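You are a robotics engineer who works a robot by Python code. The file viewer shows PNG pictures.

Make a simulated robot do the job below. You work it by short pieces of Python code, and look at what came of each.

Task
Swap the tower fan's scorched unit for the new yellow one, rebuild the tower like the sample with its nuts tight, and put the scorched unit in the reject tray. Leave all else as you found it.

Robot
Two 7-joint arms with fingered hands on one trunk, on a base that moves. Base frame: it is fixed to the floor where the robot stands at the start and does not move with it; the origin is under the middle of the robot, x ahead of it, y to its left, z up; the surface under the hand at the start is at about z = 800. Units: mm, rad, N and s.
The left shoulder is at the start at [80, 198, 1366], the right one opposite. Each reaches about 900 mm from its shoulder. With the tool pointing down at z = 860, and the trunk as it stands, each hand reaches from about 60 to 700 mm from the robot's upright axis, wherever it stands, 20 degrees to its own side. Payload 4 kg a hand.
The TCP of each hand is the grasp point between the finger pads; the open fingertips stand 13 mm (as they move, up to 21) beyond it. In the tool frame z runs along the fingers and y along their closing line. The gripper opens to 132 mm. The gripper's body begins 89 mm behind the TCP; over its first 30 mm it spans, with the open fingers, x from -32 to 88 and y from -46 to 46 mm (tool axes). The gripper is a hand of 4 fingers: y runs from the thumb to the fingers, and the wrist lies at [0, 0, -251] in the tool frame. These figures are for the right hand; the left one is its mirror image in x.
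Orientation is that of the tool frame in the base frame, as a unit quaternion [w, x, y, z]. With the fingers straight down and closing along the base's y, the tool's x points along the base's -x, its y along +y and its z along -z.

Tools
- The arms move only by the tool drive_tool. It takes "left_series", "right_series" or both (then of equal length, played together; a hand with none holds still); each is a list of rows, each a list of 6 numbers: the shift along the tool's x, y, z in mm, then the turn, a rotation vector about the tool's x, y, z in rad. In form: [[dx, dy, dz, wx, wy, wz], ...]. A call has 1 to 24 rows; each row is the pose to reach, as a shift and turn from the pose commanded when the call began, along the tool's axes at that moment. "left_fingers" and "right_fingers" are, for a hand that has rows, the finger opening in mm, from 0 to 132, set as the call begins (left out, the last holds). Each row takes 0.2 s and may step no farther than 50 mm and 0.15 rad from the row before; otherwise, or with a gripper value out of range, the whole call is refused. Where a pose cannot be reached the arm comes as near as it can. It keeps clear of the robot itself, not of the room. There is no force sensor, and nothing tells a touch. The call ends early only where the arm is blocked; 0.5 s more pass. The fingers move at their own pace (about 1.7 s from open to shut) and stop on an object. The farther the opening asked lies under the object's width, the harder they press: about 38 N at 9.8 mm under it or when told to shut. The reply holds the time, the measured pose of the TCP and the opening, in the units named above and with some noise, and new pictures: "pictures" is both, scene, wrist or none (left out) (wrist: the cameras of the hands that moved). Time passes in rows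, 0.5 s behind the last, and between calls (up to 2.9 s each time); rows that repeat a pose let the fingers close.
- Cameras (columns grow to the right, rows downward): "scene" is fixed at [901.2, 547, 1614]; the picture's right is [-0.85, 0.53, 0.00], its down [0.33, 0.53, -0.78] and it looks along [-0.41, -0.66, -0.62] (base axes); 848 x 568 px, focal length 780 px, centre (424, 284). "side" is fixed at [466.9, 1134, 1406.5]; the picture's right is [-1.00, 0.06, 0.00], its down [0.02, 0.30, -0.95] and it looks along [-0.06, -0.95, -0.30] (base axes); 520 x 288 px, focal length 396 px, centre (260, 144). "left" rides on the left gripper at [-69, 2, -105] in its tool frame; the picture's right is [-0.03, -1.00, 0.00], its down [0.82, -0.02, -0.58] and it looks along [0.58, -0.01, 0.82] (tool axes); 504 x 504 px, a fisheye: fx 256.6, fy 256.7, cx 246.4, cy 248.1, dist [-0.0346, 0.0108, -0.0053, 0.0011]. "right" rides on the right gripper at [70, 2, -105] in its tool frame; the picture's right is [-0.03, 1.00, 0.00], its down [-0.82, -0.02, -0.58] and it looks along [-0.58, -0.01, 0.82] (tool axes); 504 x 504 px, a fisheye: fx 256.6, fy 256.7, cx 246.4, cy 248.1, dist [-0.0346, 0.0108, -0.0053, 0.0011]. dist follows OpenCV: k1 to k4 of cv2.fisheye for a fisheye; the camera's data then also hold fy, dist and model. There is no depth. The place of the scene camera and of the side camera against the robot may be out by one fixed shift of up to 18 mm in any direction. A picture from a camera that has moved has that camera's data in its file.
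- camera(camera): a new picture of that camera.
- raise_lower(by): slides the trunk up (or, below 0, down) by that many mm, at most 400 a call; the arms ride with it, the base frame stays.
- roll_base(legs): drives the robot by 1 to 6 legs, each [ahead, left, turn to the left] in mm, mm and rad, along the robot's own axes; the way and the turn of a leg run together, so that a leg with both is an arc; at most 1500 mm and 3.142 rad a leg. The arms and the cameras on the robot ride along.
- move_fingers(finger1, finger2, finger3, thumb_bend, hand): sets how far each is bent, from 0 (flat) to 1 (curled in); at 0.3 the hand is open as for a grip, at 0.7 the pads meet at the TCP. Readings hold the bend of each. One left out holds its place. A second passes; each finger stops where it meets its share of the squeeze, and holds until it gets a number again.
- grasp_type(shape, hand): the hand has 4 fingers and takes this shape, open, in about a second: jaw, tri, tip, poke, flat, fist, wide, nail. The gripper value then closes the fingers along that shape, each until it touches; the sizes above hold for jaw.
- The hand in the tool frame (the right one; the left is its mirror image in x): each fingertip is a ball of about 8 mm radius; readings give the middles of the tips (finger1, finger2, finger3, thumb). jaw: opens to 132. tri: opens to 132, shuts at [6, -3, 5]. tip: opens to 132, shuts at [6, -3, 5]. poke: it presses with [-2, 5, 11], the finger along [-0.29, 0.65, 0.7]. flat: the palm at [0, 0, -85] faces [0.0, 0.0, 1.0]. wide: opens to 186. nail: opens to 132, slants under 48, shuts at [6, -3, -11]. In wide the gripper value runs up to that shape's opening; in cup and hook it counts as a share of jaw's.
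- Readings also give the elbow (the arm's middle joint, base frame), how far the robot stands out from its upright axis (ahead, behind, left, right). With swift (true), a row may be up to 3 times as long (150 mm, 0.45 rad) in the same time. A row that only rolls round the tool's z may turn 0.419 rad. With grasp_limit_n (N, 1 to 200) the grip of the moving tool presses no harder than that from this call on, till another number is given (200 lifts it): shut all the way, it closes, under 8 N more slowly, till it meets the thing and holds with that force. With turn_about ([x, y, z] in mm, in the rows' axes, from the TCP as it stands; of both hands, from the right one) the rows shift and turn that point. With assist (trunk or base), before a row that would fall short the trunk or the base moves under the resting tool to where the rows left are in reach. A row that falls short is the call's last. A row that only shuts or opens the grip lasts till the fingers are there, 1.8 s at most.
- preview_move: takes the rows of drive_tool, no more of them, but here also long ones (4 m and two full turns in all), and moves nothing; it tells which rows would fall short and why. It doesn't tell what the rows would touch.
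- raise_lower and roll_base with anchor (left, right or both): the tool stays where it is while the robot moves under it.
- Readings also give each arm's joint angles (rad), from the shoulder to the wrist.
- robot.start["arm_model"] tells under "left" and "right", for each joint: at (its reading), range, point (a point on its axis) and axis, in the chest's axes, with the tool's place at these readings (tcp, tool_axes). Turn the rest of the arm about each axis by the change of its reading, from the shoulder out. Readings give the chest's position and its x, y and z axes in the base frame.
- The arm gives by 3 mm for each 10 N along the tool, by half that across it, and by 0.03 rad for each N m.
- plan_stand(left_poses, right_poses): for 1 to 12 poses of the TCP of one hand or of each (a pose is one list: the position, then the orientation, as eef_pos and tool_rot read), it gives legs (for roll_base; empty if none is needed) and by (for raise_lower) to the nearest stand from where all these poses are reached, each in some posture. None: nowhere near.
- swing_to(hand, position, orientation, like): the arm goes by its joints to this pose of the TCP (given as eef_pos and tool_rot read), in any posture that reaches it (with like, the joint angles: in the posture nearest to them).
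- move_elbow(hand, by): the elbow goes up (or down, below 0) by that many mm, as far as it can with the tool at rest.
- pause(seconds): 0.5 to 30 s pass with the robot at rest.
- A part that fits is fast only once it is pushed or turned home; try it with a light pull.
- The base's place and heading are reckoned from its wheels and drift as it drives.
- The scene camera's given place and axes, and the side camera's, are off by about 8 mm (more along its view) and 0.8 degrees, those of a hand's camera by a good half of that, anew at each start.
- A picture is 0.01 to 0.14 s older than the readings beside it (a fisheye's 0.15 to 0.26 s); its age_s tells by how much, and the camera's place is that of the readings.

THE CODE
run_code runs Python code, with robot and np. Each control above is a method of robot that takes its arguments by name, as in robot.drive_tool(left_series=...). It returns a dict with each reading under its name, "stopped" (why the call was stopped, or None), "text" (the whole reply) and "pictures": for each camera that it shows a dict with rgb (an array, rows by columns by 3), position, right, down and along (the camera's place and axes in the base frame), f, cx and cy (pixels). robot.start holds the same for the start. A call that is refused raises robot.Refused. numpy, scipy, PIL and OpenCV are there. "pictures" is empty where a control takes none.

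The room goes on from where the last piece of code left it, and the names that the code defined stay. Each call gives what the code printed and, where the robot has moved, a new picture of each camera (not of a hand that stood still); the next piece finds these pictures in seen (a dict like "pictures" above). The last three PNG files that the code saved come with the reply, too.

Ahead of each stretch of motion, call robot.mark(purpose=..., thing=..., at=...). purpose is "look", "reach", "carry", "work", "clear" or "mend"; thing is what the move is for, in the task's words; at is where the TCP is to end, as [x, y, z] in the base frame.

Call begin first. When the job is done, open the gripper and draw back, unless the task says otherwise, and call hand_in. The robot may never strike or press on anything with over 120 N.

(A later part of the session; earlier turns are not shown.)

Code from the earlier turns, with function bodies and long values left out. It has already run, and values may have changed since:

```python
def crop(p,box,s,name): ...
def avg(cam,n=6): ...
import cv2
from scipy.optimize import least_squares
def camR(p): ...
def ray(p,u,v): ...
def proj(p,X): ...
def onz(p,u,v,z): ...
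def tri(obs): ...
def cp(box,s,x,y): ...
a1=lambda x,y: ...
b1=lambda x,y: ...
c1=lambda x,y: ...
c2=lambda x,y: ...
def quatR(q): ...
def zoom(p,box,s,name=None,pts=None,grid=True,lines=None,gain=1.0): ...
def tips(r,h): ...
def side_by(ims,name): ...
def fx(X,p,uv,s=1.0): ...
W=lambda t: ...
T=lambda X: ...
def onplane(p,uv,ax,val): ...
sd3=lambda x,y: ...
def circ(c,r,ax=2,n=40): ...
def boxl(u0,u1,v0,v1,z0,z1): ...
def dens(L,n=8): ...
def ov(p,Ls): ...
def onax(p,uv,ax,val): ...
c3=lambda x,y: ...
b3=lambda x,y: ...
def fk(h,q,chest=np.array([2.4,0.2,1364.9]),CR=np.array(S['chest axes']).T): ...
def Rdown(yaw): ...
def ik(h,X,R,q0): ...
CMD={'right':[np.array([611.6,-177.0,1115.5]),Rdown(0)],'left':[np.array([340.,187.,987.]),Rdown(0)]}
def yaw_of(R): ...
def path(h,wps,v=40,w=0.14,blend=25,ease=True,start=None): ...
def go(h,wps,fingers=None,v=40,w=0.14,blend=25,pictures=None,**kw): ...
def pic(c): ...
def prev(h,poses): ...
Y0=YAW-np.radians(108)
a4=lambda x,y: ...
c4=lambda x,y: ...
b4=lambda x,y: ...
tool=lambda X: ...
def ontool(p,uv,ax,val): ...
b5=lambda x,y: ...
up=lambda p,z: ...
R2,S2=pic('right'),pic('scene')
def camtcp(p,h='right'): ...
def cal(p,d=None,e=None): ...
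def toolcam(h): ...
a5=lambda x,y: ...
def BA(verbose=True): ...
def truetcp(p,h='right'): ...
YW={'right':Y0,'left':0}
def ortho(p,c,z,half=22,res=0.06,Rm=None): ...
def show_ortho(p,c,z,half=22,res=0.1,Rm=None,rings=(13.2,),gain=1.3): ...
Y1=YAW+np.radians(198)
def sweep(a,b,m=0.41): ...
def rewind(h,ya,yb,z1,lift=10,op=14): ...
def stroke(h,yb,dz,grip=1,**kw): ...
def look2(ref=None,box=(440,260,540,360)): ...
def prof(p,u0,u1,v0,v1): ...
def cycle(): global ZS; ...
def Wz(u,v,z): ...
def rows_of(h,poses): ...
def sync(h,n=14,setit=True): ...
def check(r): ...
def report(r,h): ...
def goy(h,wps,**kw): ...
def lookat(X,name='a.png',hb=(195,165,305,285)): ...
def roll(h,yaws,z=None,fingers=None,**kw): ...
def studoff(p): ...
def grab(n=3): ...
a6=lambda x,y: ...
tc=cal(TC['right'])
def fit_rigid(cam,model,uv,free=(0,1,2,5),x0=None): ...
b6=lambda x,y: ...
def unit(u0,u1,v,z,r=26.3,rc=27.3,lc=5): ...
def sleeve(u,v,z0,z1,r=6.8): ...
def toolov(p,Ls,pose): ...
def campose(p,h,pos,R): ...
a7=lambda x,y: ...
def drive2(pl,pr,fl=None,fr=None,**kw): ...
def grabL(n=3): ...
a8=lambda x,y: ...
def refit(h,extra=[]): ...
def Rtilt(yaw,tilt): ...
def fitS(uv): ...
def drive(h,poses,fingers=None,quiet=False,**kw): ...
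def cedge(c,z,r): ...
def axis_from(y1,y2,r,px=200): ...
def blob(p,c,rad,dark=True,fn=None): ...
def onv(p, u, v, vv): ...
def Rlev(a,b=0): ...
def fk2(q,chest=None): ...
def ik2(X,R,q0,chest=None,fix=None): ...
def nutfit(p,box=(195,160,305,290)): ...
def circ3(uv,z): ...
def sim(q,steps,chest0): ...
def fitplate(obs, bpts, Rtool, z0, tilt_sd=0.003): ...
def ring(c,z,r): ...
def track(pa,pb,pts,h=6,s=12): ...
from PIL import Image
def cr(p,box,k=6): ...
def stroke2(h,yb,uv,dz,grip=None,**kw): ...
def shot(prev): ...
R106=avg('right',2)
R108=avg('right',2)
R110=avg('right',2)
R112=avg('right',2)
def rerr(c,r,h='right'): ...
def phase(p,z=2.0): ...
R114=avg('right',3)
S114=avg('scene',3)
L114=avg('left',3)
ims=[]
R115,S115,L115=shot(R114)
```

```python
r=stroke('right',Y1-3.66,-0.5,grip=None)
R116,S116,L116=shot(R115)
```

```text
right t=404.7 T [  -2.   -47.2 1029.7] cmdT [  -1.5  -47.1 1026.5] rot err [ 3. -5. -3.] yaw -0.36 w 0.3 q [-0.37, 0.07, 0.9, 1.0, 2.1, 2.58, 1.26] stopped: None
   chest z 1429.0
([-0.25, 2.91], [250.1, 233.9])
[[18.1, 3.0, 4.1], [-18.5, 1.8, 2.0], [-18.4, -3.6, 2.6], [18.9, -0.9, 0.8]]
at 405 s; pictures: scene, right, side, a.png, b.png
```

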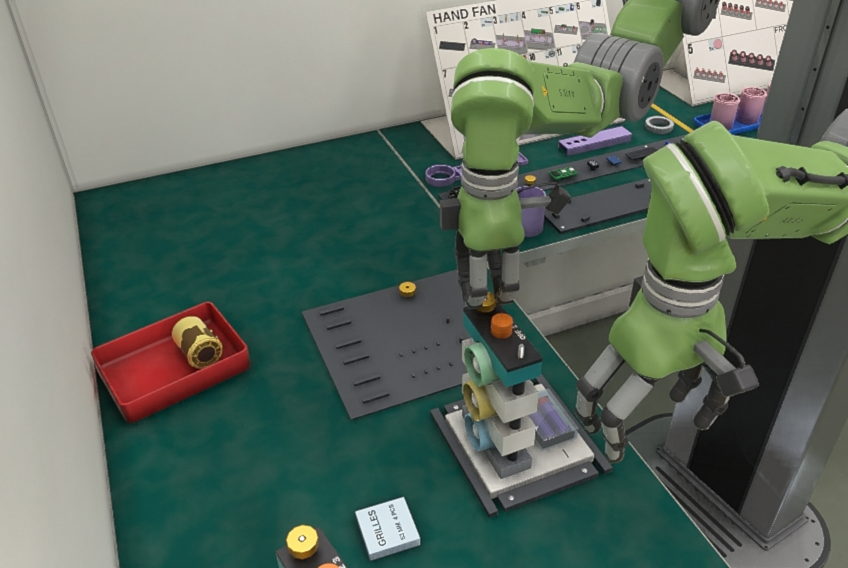

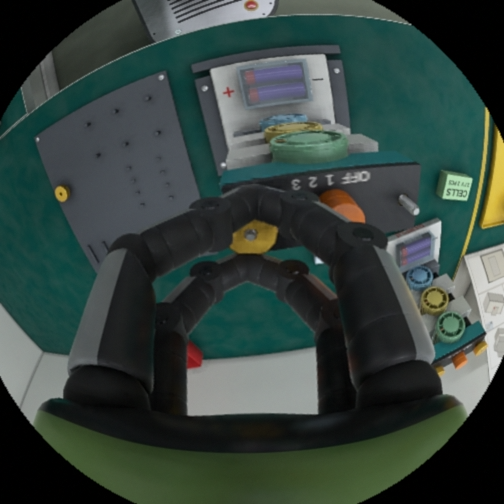

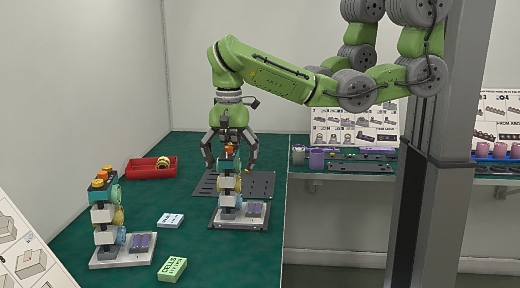

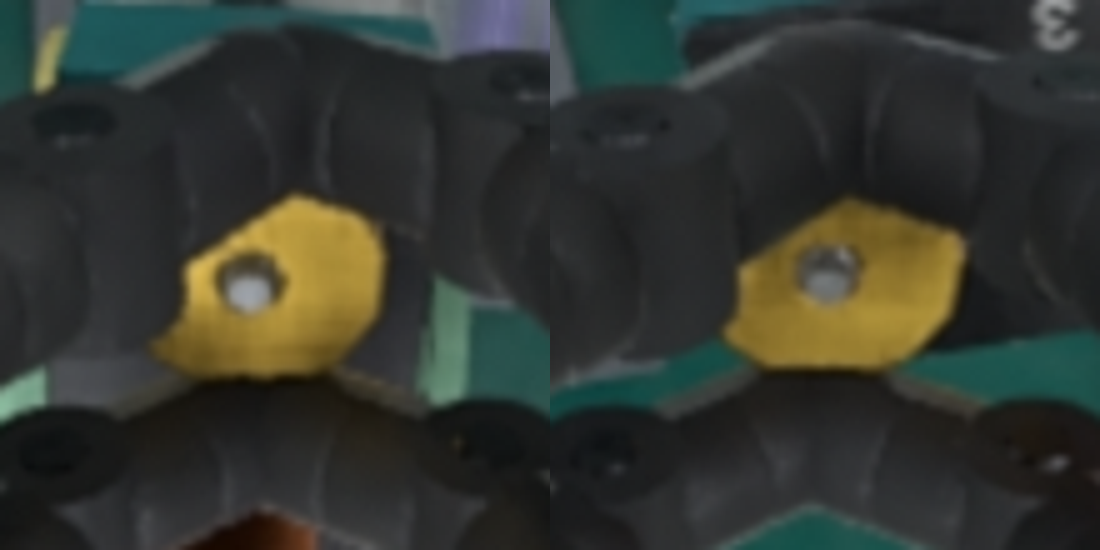

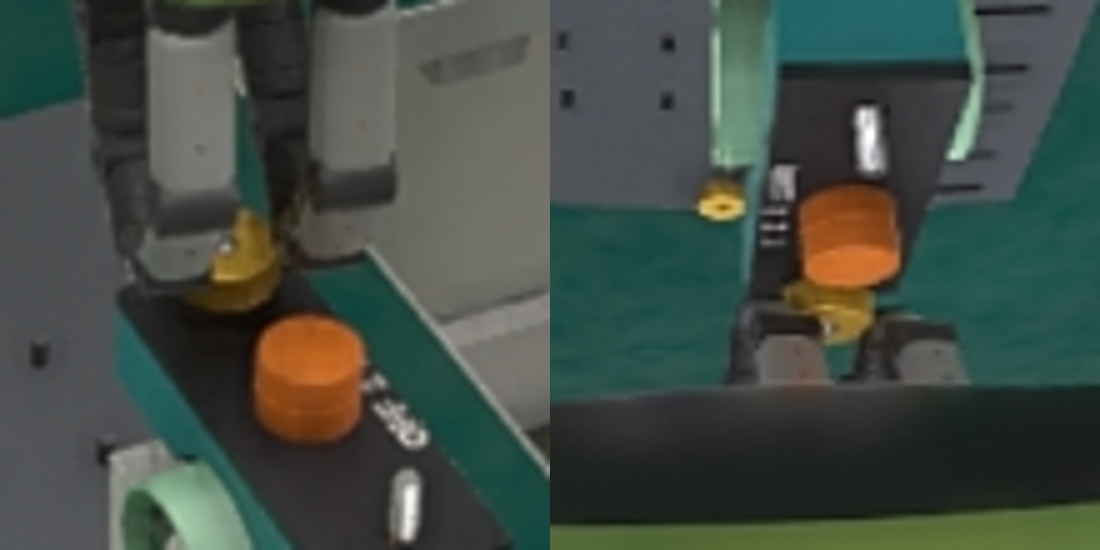

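```python
robot.mark(purpose='work',thing='nut',at=Wz(-1.5,-47.1,1023.0).tolist())
ya=YW['right']
r=roll('right',[ya,ya-0.03,ya-0.15,ya-0.5,-1.15,-1.27,-1.29,-1.29],[1029,1032,1035,1035,1033,1029,1025,1023],fingers=16)
R117=avg('right',3); R117['cam']='right'; print(studoff(R117),phase(R117,-2))
S117=avg('scene',3); L117=avg('left',3)
Image.fromarray(np.hstack([cr(R114,(195,180,305,290),5),cr(R117,(195,180,305,290),5)])).save('a.png')
Image.fromarray(np.hstack([cr(S117,(440,250,550,360),5),cr(L117,(215,320,325,430),5)])).save('b.png')
```

```text
Traceback (most recent call last):
  File "code181", line 4, in <module>
    r=roll('right',[ya,ya-0.03,ya-0.15,ya-0.5,-1.15,-1.27,-1.29,-1.29],[1029,1032,1035,1035,1033,1029,1025,1023],fingers=16)
  File "code38", line 8, in roll
    r=_roll(h,yaws,z,fingers,**kw)
  File "code16", line 8, in roll
    r=robot.drive_tool(**a,**kw); LAST['r']=r; CMD[h]=[ps[-1][0],ps[-1][1]]; YW[h]=yaws[-1]; LOG.append((h,CMD[h],r)); report(r,h)
Refused: row 5 steps farther than a row can; nothing moved
at 405 s; pictures: scene, side
```

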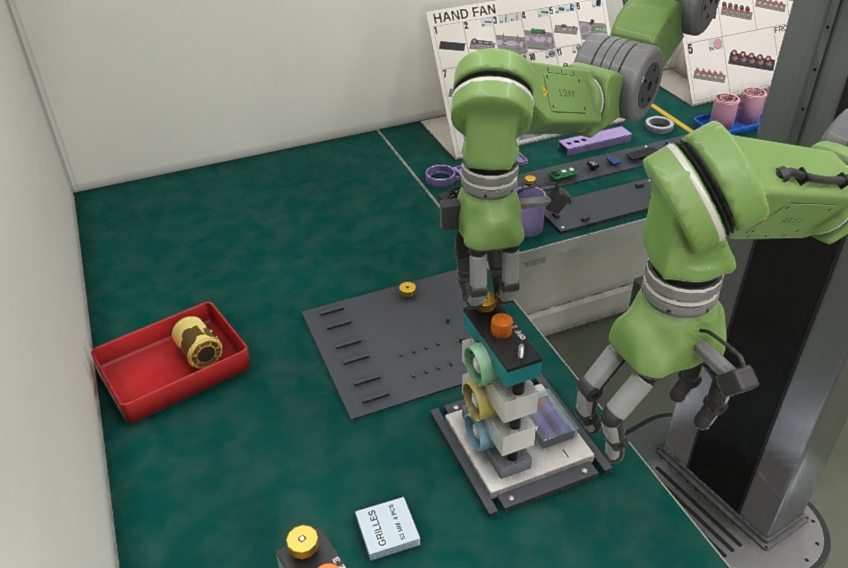

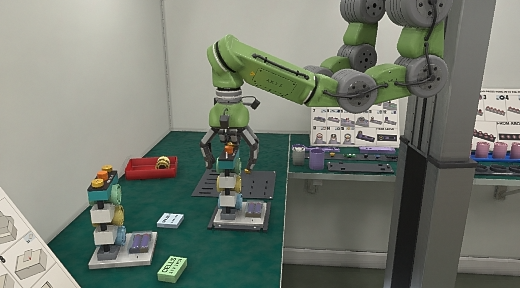

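```python
r=roll('right',[ya,ya-0.03,ya-0.15,-0.82,-1.12,-1.25,-1.29,-1.29],[1029,1032,1035,1035,1035,1031,1026,1023],fingers=16)
R117=avg('right',3); R117['cam']='right'; print(studoff(R117),phase(R117,-2))
S117=avg('scene',3); L117=avg('left',3)
Image.fromarray(np.hstack([cr(R114,(195,180,305,290),5),cr(R117,(195,180,305,290),5)])).save('a.png')
Image.fromarray(np.hstack([cr(S117,(440,250,550,360),5),cr(L117,(215,320,325,430),5)])).save('b.png')
```

```text
right t=406.8 T [  -0.9  -48.3 1024.1] cmdT [  -1.5  -47.1 1023. ] rot err [-2.  4. -4.] yaw -1.29 w 14.2 q [-0.37, 0.13, 0.73, 1.14, 2.03, 2.66, 2.12] stopped: None
   chest z 1433.2
([0.17, 2.74], [249.3, 239.0]) ([1.31, 0.55, 12.56], np.float64(-3.1), np.float64(0.086))
at 407 s; pictures: scene, right, side, a.png, b.png
```

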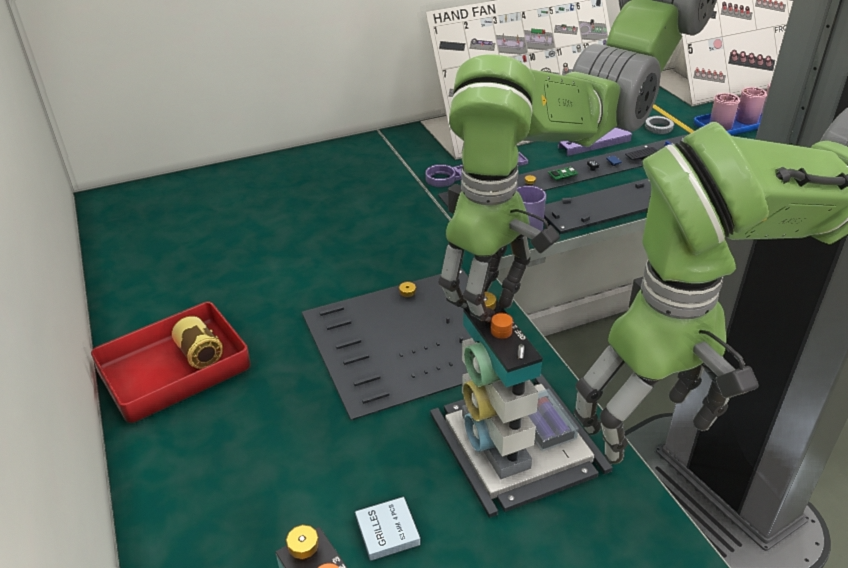

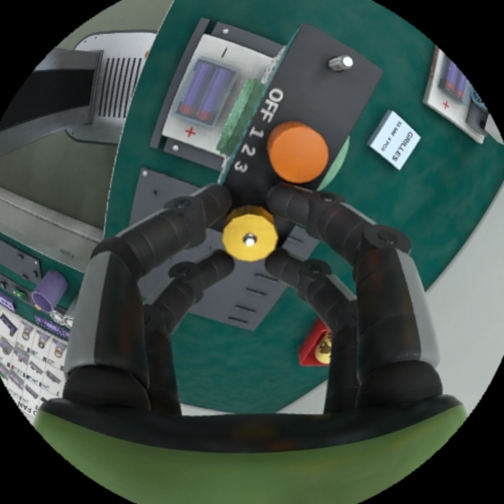

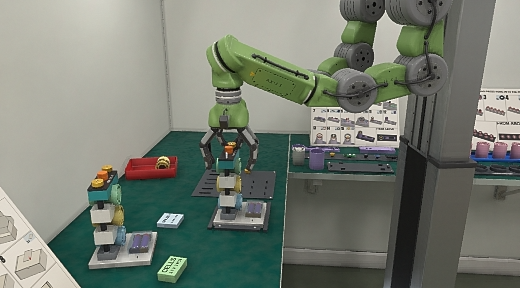

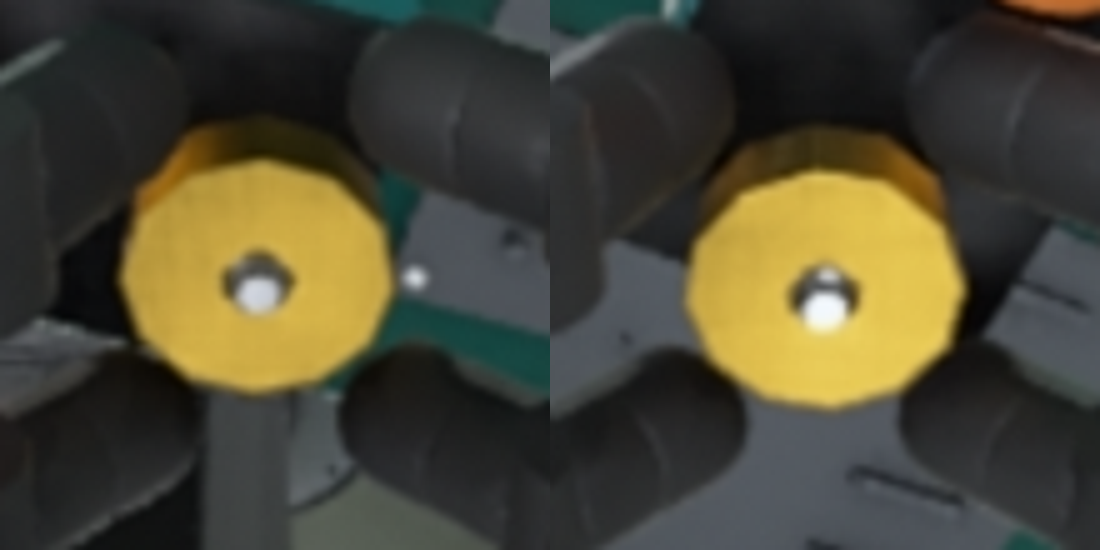

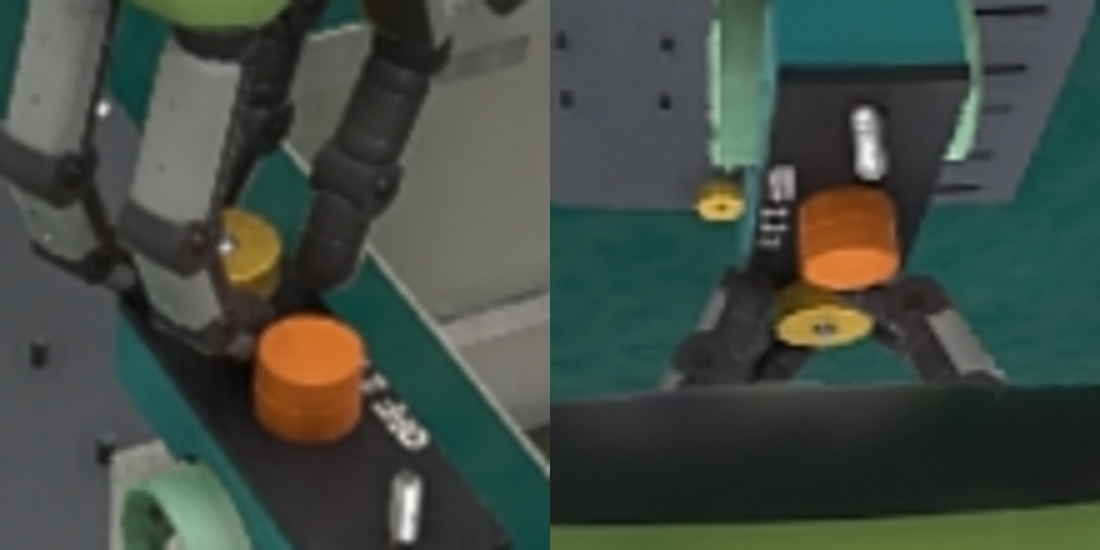

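```python
ya=YW['right']
r=roll('right',[ya,ya-0.08,ya-0.18,ya-0.27,ya-0.33],[1022.5]*5,fingers=0,grasp_limit_n=25)
rs=[robot.camera(camera='right') for _ in range(3)]
print([rerr(CMD['right'],x).tolist() for x in rs if 'right_tool_rot' in x])
R118,S118,L118=shot(R117)
```

```text
right t=408.7 T [  -1.4  -48.4 1023.7] cmdT [  -1.5  -47.1 1022.5] rot err [-1.  1.  1.] yaw -1.62 w 0.1 q [-0.37, 0.16, 0.65, 1.2, 1.99, 2.7, 2.4] stopped: None
   chest z 1433.3
[]
([0.33, 2.84], [251.1, 240.7])
[[17.3, 1.3, 2.8], [-18.7, 3.7, 4.5], [-17.9, -2.3, 3.0], [20.3, -2.4, 5.3]]
at 409 s; pictures: scene, right, side, a.png, b.png
```

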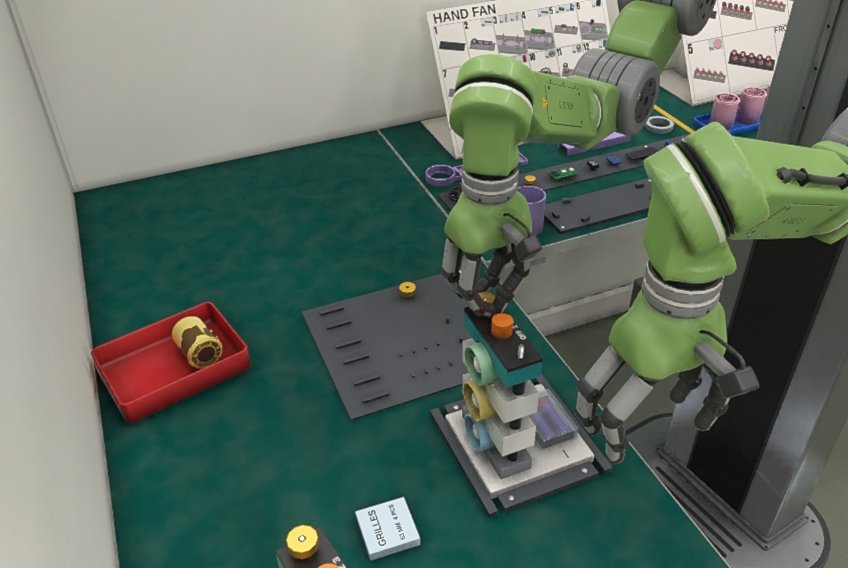

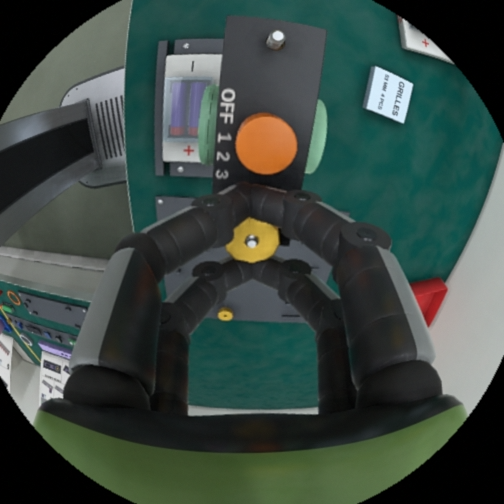

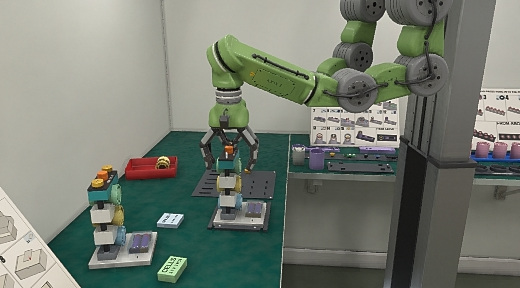

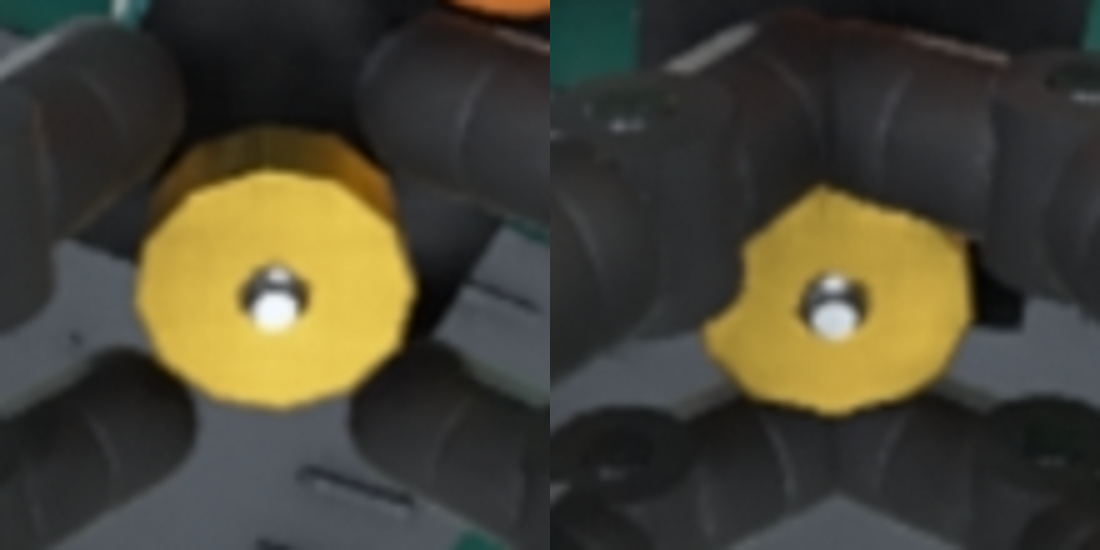

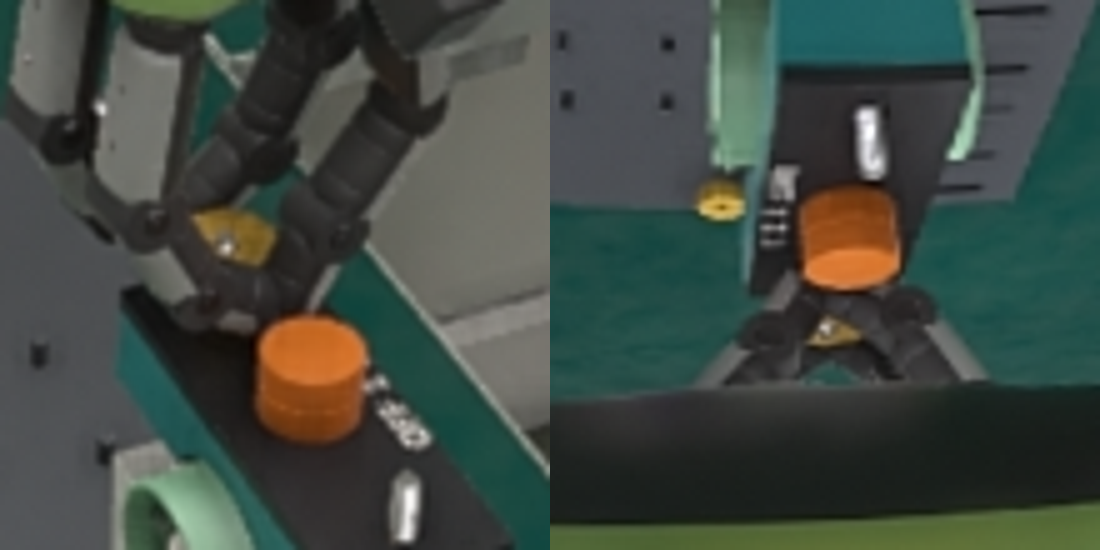

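```python
def rect(p,z,cxy=(0,0),half=17,k=16):
    g=(np.arange(2*half*k)+.5)/k-half
    YY,XX=np.meshgrid(g+cxy[1],-g+cxy[0])
    P=np.stack([XX,YY,np.full_like(XX,z)],-1).reshape(-1,3)
    uv=np.array(proj(tc,P)) if False else None
    d=P-np.array(tc['position']); X=d@np.array(tc['right']); Y=d@np.array(tc['down']); Z=d@np.array(tc['along'])
    rr=np.hypot(X,Y); th=np.arctan2(rr,Z); kk=[-0.0346,0.0108,-0.0053,0.0011]
    td=th*(1+kk[0]*th**2+kk[1]*th**4+kk[2]*th**6+kk[3]*th**8)
    u=256.6*td*X/rr+246.4; v=256.7*td*Y/rr+248.1
    return cv2.remap(p['rgb'].astype(np.float32),u.reshape(XX.shape).astype(np.float32),v.reshape(XX.shape).astype(np.float32),cv2.INTER_CUBIC)
print({k:v for k,v in tc.items() if k!='rgb'})
def phase2(p,z,show=None):
    o,hh=nutfit(p); Pp=np.array([onz(tc,u,v,z)[:2] for u,v in o[::2]])
    hc=onz(tc,*(np.array(studoff(p)[1])-[0,0.6]),z)[:2]
    def res(x,Q):
        d=Q-x[:2]; a=np.arctan2(d[:,1],d[:,0]); b=(a-x[3])%(np.pi/6)-np.pi/12
        return np.hypot(*d.T)*np.cos(b)-x[2]
    Q=Pp[np.abs(np.hypot(*(Pp-hc).T)-12.6)<0.9]; best=[]
    for a0 in np.radians(np.arange(-15,15,3)):
        s=least_squares(lambda x:np.r_[res(x,Q),3*(x[2]-12.35),0.5*(x[:2]-hc)],[*hc,12.35,a0],loss='cauchy',f_scale=0.08); best.append((round(s.cost,3),round((np.degrees(s.x[3])+15)%30-15,1),s.x[:3].round(2).tolist()))
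    return sorted(best)[0],len(Q)
for p,z in ((R112,2),(R114,2),(R115,3),(R116,4),(R117,-2),(R118,-2)): print(phase2(p,z))
Image.fromarray(np.clip(np.hstack([rect(R117,-2,(1.3,0.5)),rect(R118,-2,(0.3,1.3))]),0,255).astype(np.uint8)).save('a.png')
```

```text
{'position': array([  66.1,   -0.3, -103.8]), 'right': array([-0.,  1., -0.]), 'down': array([-0.8, -0. , -0.6]), 'along': array([-0.6, -0. ,  0.8]), 'f': 256.6, 'cx': 246.4, 'cy': 248.1, 'fy': 256.7, 'dist': array([-0.,  0., -0.,  0.]), 'model': 'fisheye', 'age_s': 0.208, 'cam': 'right'}
((np.float64(1.283), np.float64(-3.8), [0.49, -0.92, 12.52]), 544)
((np.float64(0.935), np.float64(3.1), [0.28, -1.08, 12.44]), 556)
((np.float64(0.393), np.float64(-10.6), [0.48, -1.76, 12.35]), 98)
((np.float64(1.267), np.float64(-7.1), [0.26, 1.19, 12.35]), 222)
((np.float64(2.134), np.float64(-2.7), [1.32, 0.49, 12.45]), 572)
((np.float64(1.408), np.float64(6.7), [0.18, 1.61, 12.13]), 327)
at 409 s; pictures: a.png
```

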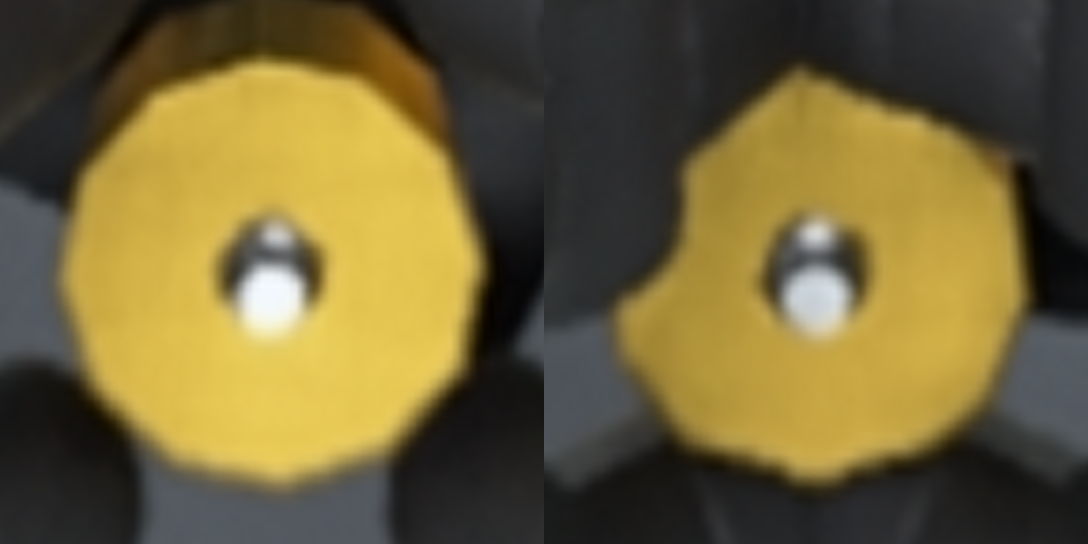

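```python
def pin(uv,yaw,z,dx=18.2):
    R=Rdown(yaw); return (Wz(uv[0],uv[1],z)+R@np.array([dx,0,0.]),R)
SR=(-1.5,-47.1)
ya=YW['right']
ps=[pin(SR,ya,1023.5,0),pin(SR,ya,1024.5,1),pin(SR,ya+0.07,1025,5),pin(SR,ya+0.2,1025,10),pin(SR,ya+0.34,1025,15),pin(SR,ya+0.47,1024.5,17.5),pin(SR,ya+0.55,1024,18.2)]
robot.mark(purpose='work',thing='nut',at=ps[-1][0].tolist())
r=drive('right',ps,fingers=38); YW['right']=ya+0.55
R119=avg('right',3); R119['cam']='right'; S119=avg('scene',3); L119=avg('left',3)
print(r['right_fingertips'])
def phase3(p,z,guess):
    a=rect(p,z,guess,half=19,k=12); yel=(a[...,0]+a[...,1])/2-a[...,2]; br=a[...,1]
    m=(yel>40)&(br>0.78*np.percentile(br[yel>40],75))
    n,lab,st,ce=cv2.connectedComponentsWithStats(m.astype(np.uint8)); k=1+np.argmax(st[1:,4])
    cs,_=cv2.findContours((lab==k).astype(np.uint8),cv2.RETR_EXTERNAL,cv2.CHAIN_APPROX_NONE); c=max(cs,key=len)[:,0,:]
    Pp=np.c_[guess[0]-((c[:,1]+.5)/12-19),guess[1]+(c[:,0]+.5)/12-19][::2]
    def res(x):
        d=Pp-x[:2]; an=np.arctan2(d[:,1],d[:,0]); b=(an-x[3])%(np.pi/6)-np.pi/12
        return np.hypot(*d.T)*np.cos(b)-x[2]
    s0=least_squares(lambda x:np.r_[np.hypot(*(Pp-x[:2]).T)-12.6],Pp.mean(0),loss='cauchy',f_scale=0.2).x
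    best=[]
    for a0 in np.radians(np.arange(-15,15,3)):
        s=least_squares(lambda x:np.r_[res(x),1*(x[2]-12.4)],[*s0,12.4,a0],loss='cauchy',f_scale=0.08); best.append((round(s.cost,3),round((np.degrees(s.x[3])+15)%30-15,1),s.x[:3].round(2).tolist()))
    return sorted(best)[0]
print(phase3(R117,-2,(1,0)),phase3(R119,-1,(-18,0)))
Image.fromarray(np.clip(rect(R119,-1,(-18,0),half=30,k=12),0,255).astype(np.uint8)).save('a.png')
Image.fromarray(np.hstack([cr(S119,(440,250,550,360),5),cr(L119,(215,320,325,430),5)])).save('b.png')
```

```text
right t=410.6 T [  -9.9  -34.4 1028.2] cmdT [ -12.6  -32.7 1024. ] rot err [ 3. -6. -7.] yaw -1.08 w 38.2 q [-0.4, 0.12, 0.75, 1.14, 2.04, 2.65, 1.94] stopped: None
   chest z 1432.8
[[17.6, 31.6, 5.9], [-18.3, 27.3, 5.0], [-17.0, -26.7, 5.1], [18.0, -27.0, 6.5]]
(np.float64(1.648), np.float64(-2.6), [1.31, 0.51, 12.43]) (np.float64(2.75), np.float64(-4.9), [-8.33, -4.61, 12.59])
at 411 s; pictures: scene, right, side, a.png, b.png
```

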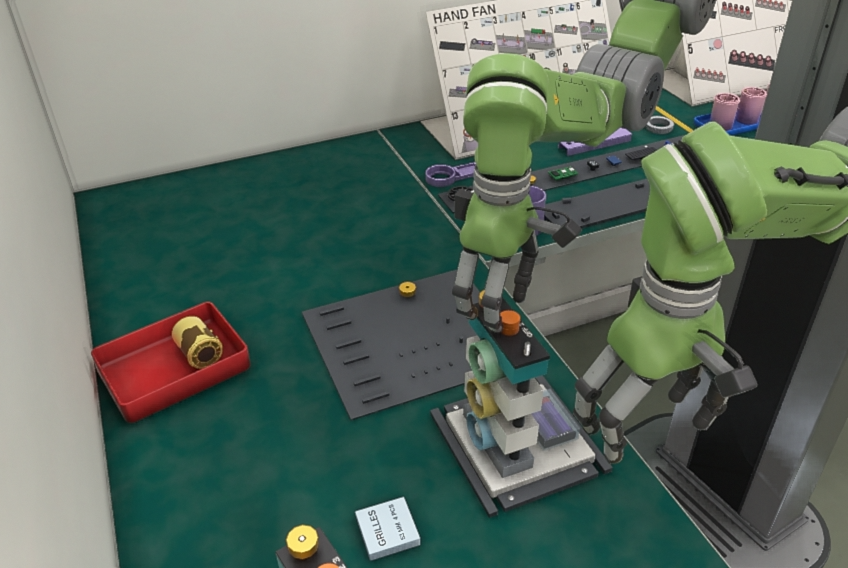

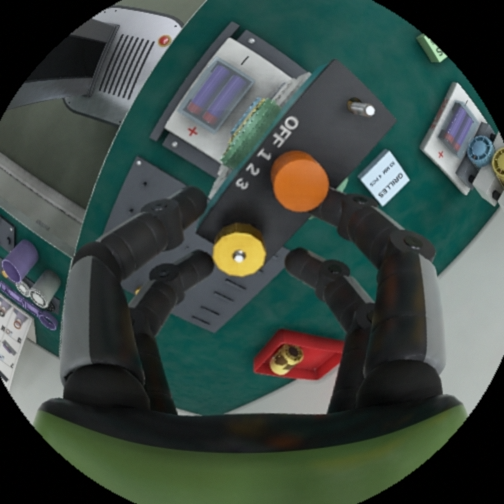

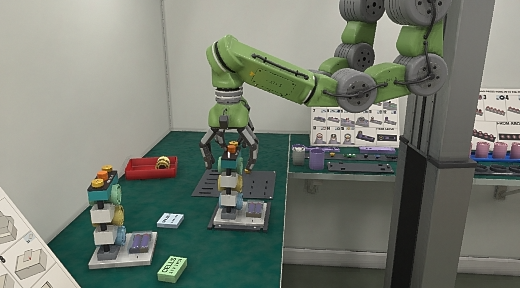

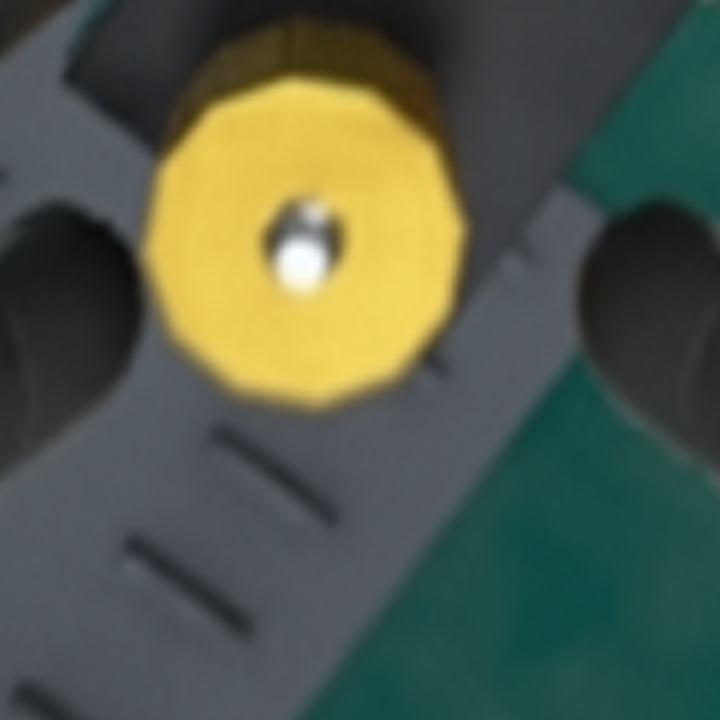

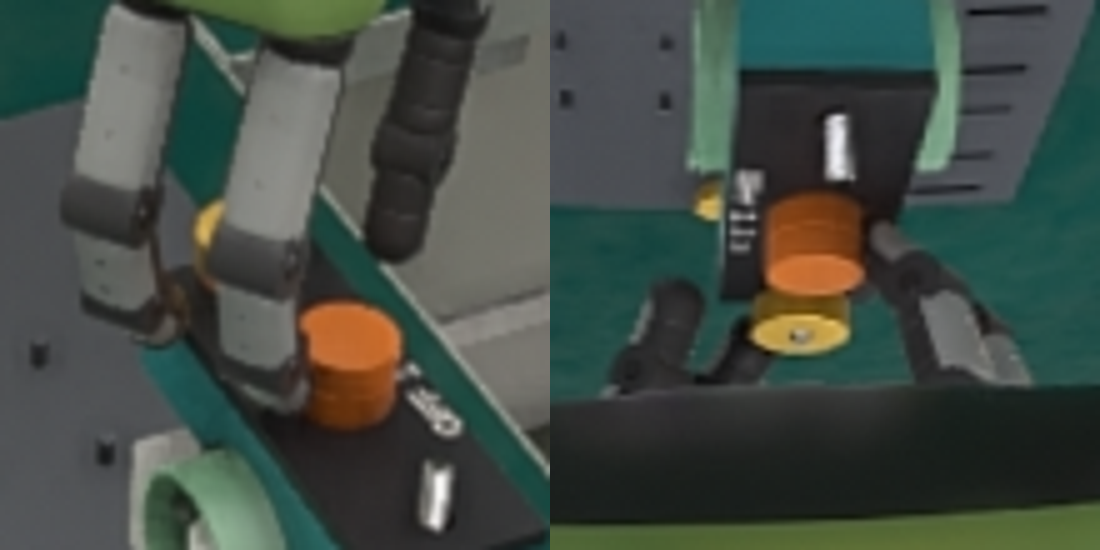

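```python
ps2=[pin(SR,ya+0.51,1024.3,17.5),pin(SR,ya+0.44,1024.5,16.3),pin(SR,ya+0.36,1025,14.5),pin(SR,ya+0.28,1025,12),pin(SR,ya+0.2,1025,8.5),pin(SR,ya+0.12,1025,4),pin(SR,ya+0.08,1025,-2),pin(SR,ya+0.08,1025,-6)]
robot.mark(purpose='mend',thing='tower',at=ps2[-1][0].tolist())
r=drive('right',ps2); YW['right']=ya+0.08
R120=avg('right',3); R120['cam']='right'; S120=avg('scene',3); L120=avg('left',3)
print(r['right_fingertips'])
print(phase3(R120,-1,(6,0)))
Image.fromarray(np.hstack([cr(S117,(420,270,620,520),3),cr(S119,(420,270,620,520),3),cr(S120,(420,270,620,520),3)])).save('a.png')
Image.fromarray(np.hstack([cr(S120,(440,250,550,360),5),cr(L120,(215,320,325,430),5)])).save('b.png')
```

```text
right t=413.6 T [  -0.3  -54.3 1026.4] cmdT [  -0.4  -53.  1025. ] rot err [-1.  4.  0.] yaw -1.54 w 36.7 q [-0.35, 0.15, 0.66, 1.2, 1.98, 2.72, 2.3] stopped: None
   chest z 1431.7
[[18.6, 27.6, 4.5], [-18.3, 27.3, 5.0], [-17.0, -26.7, 5.1], [18.0, -27.0, 6.5]]
(np.float64(1.038), np.float64(-1.8), [8.9, 1.38, 12.53])
at 414 s; pictures: scene, right, side, a.png, b.png
```

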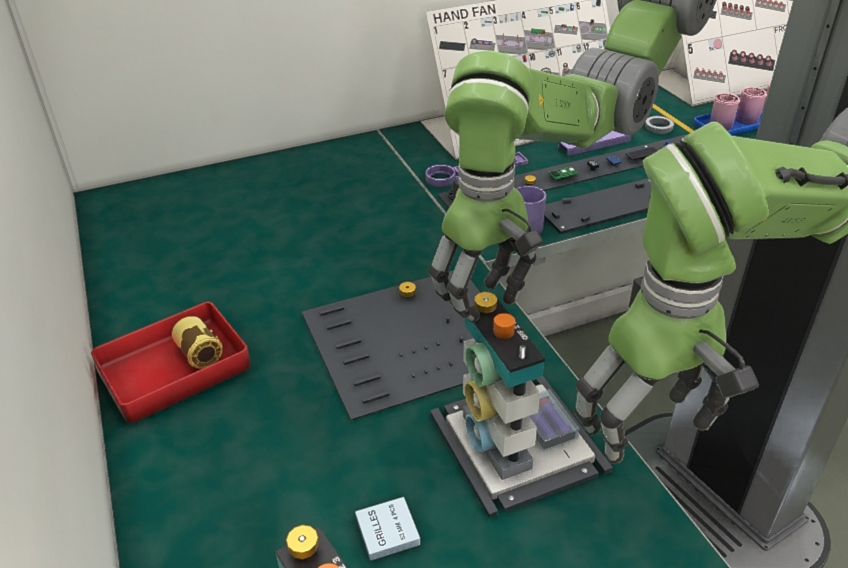

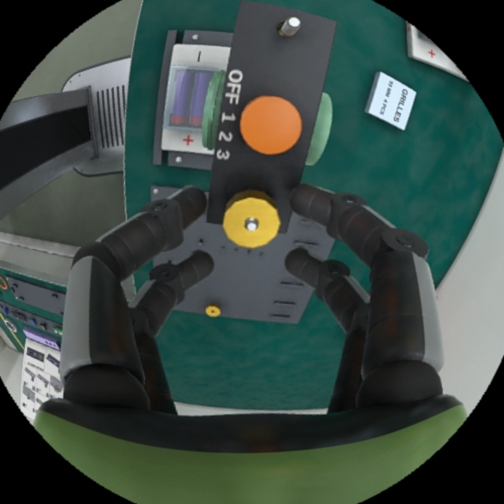

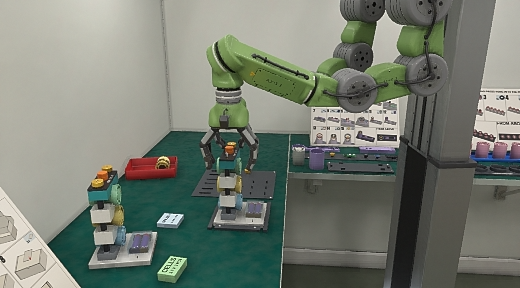

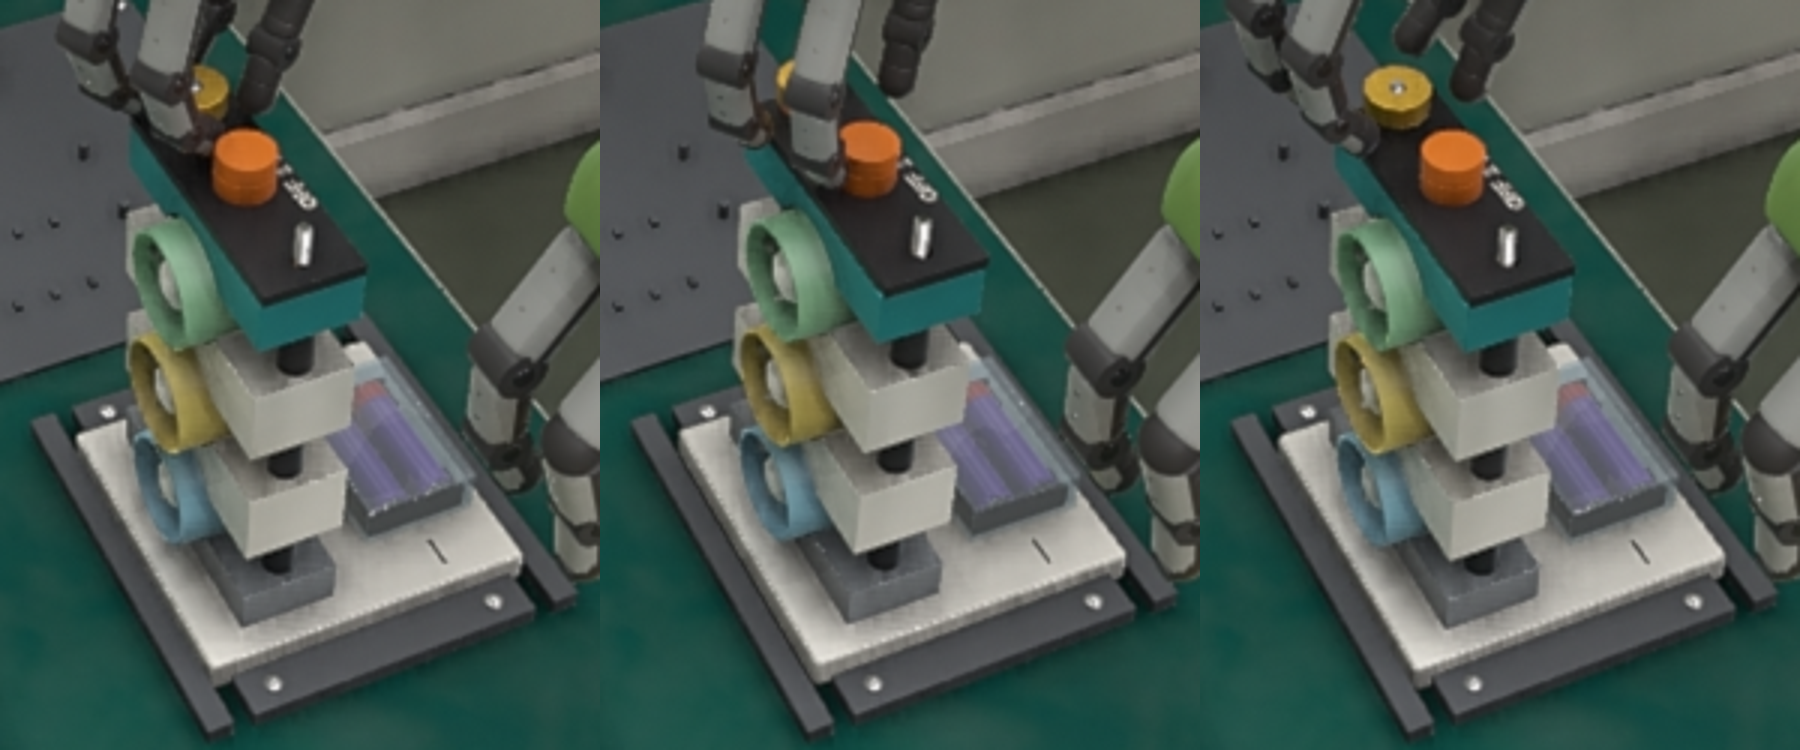

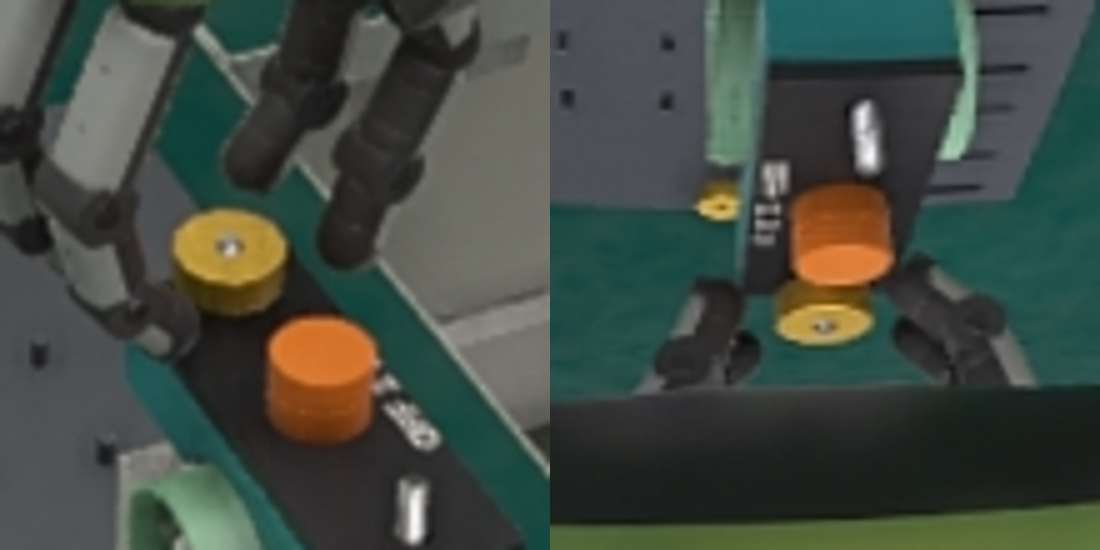

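```python
SR=(-1.0,-46.6)
y0=YW['right']
ps=[pin(SR,y0+0.03,1025,-10),pin(SR,y0+0.13,1025,-14.5),pin(SR,y0+0.26,1024.5,-17.5),pin(SR,y0+0.38,1024,-18.2),pin(SR,y0+0.45,1023.7,-18.2)]
print([T(p[0]).round(1).tolist() for p in ps])
robot.mark(purpose='work',thing='nut',at=ps[-1][0].tolist())
r=drive('right',ps); YW['right']=y0+0.45
R121=avg('right',3); R121['cam']='right'; S121=avg('scene',3); L121=avg('left',3)
print(r['right_fingertips'])
print(phase3(R121,0,(18,0)))
Image.fromarray(np.clip(rect(R121,0,(18,0),half=30,k=12),0,255).astype(np.uint8)).save('a.png')
Image.fromarray(np.hstack([cr(S121,(440,250,550,360),5),cr(L121,(215,320,325,430),5)])).save('b.png')
```

```text
[[1.2, -56.4, 1025.0], [3.5, -60.4, 1025.0], [6.6, -62.4, 1024.5], [8.8, -61.9, 1024.0], [9.8, -61.2, 1023.7]]
right t=415.0 T [   9.9  -61.6 1024.9] cmdT [   9.8  -61.2 1023.7] rot err [0. 4. 1.] yaw -1.09 w 36.9 q [-0.33, 0.13, 0.76, 1.09, 2.07, 2.61, 1.91] stopped: None
   chest z 1432.1
[[18.6, 27.6, 4.5], [-18.3, 27.3, 5.0], [-17.0, -26.7, 5.1], [18.0, -27.0, 6.5]]
(np.float64(1.549), np.float64(-8.6), [19.75, 0.88, 12.8])
at 415 s; pictures: scene, right, side, a.png, b.png
```

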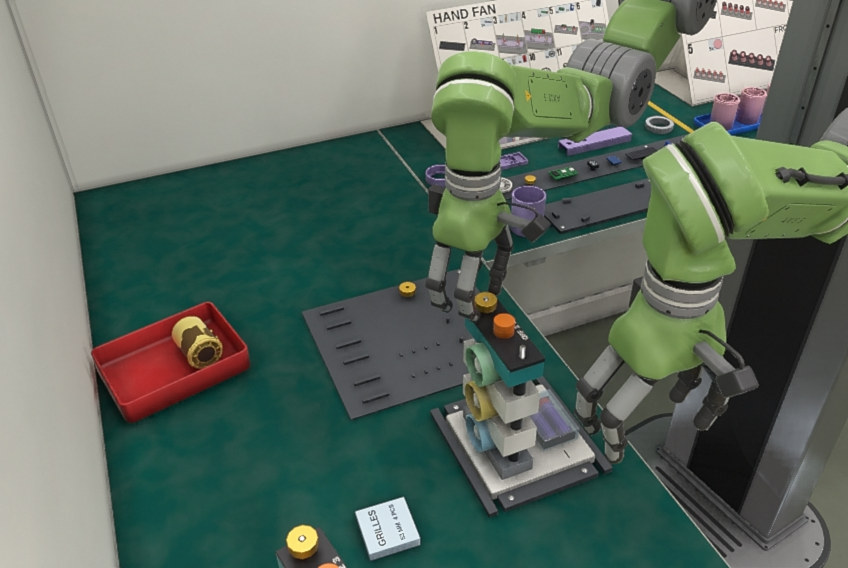

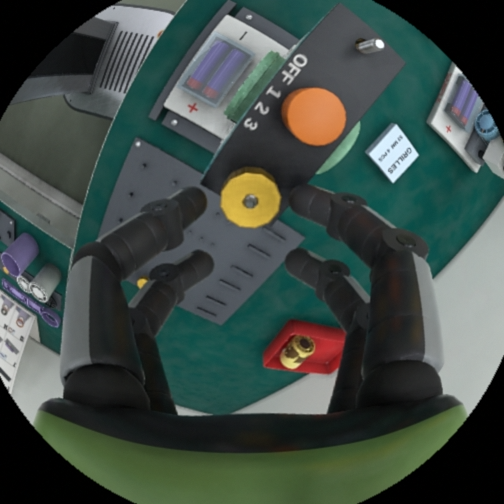

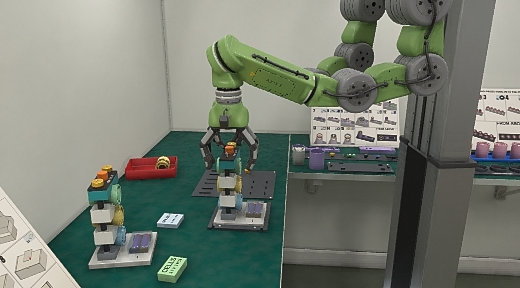

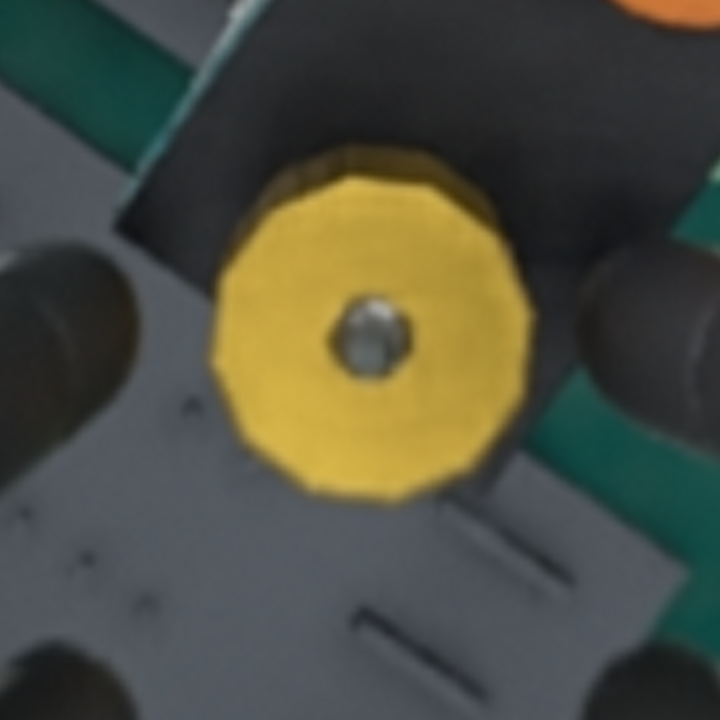

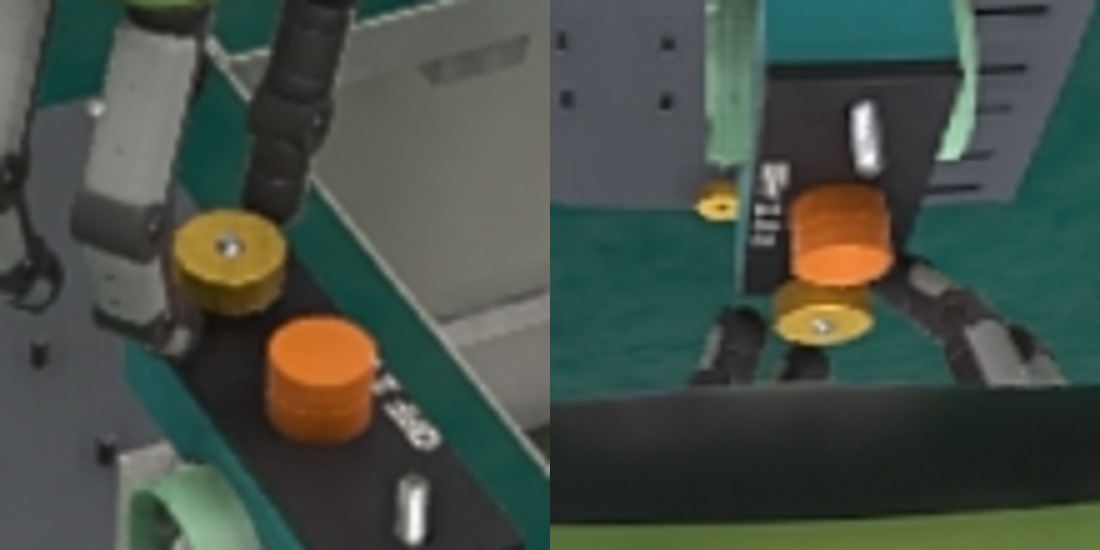

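```python
def camyaw(n=4):
    a=[]
    for _ in range(n):
        p=robot.camera(camera='right')['pictures']['right']; rr=CMD['right'][1].T@np.array(p['right']); a.append(np.arctan2(-rr[0],rr[1]))
    return round(1000*np.mean(a),1),round(1000*np.std(a),1)
print('before',camyaw())
y0=YW['right']
ps=[pin(SR,y0,1023.5,-17.6)]
r=drive('right',ps+ps+[pin(SR,y0-d,1023.5,-17.6) for d in (0.05,0.13,0.22,0.3,0.35)],fingers=0,grasp_limit_n=38) if False else None
r=drive('right',[pin(SR,y0,1023.5,-17.6)]*4+[pin(SR,y0-d,1023.5,-17.6) for d in (0.05,0.13,0.22,0.3,0.35)],fingers=0,grasp_limit_n=38); YW['right']=y0-0.35
print('after',camyaw())
R122=avg('right',3); R122['cam']='right'; S122=avg('scene',3); L122=avg('left',3)
print(r['right_fingertips'])
print(phase3(R122,0,(18,0)))
Image.fromarray(np.clip(np.hstack([rect(R121,0,(18,0),half=24,k=12),rect(R122,0,(18,0),half=24,k=12)]),0,255).astype(np.uint8)).save('a.png')
Image.fromarray(np.hstack([cr(S122,(440,250,550,360),5),cr(L122,(215,320,325,430),5)])).save('b.png')
```

```text
before (np.float64(23.7), np.float64(0.0))
right t=417.8 T [   3.7  -63.  1023.4] cmdT [   4.   -63.5 1023.5] rot err [-2.  1.  6.] yaw -1.43 w 11.2 q [-0.33, 0.13, 0.71, 1.17, 2.02, 2.67, 2.21] stopped: None
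   chest z 1432.0
after (np.float64(18.3), np.float64(0.0))
[[17.8, 15.4, 3.7], [-18.1, 2.0, 4.3], [-18.1, -3.9, 2.6], [16.9, -13.2, 4.0]]
(np.float64(4.451), np.float64(-9.1), [17.93, 0.36, 12.91])
at 418 s; pictures: scene, right, side, a.png, b.png
```

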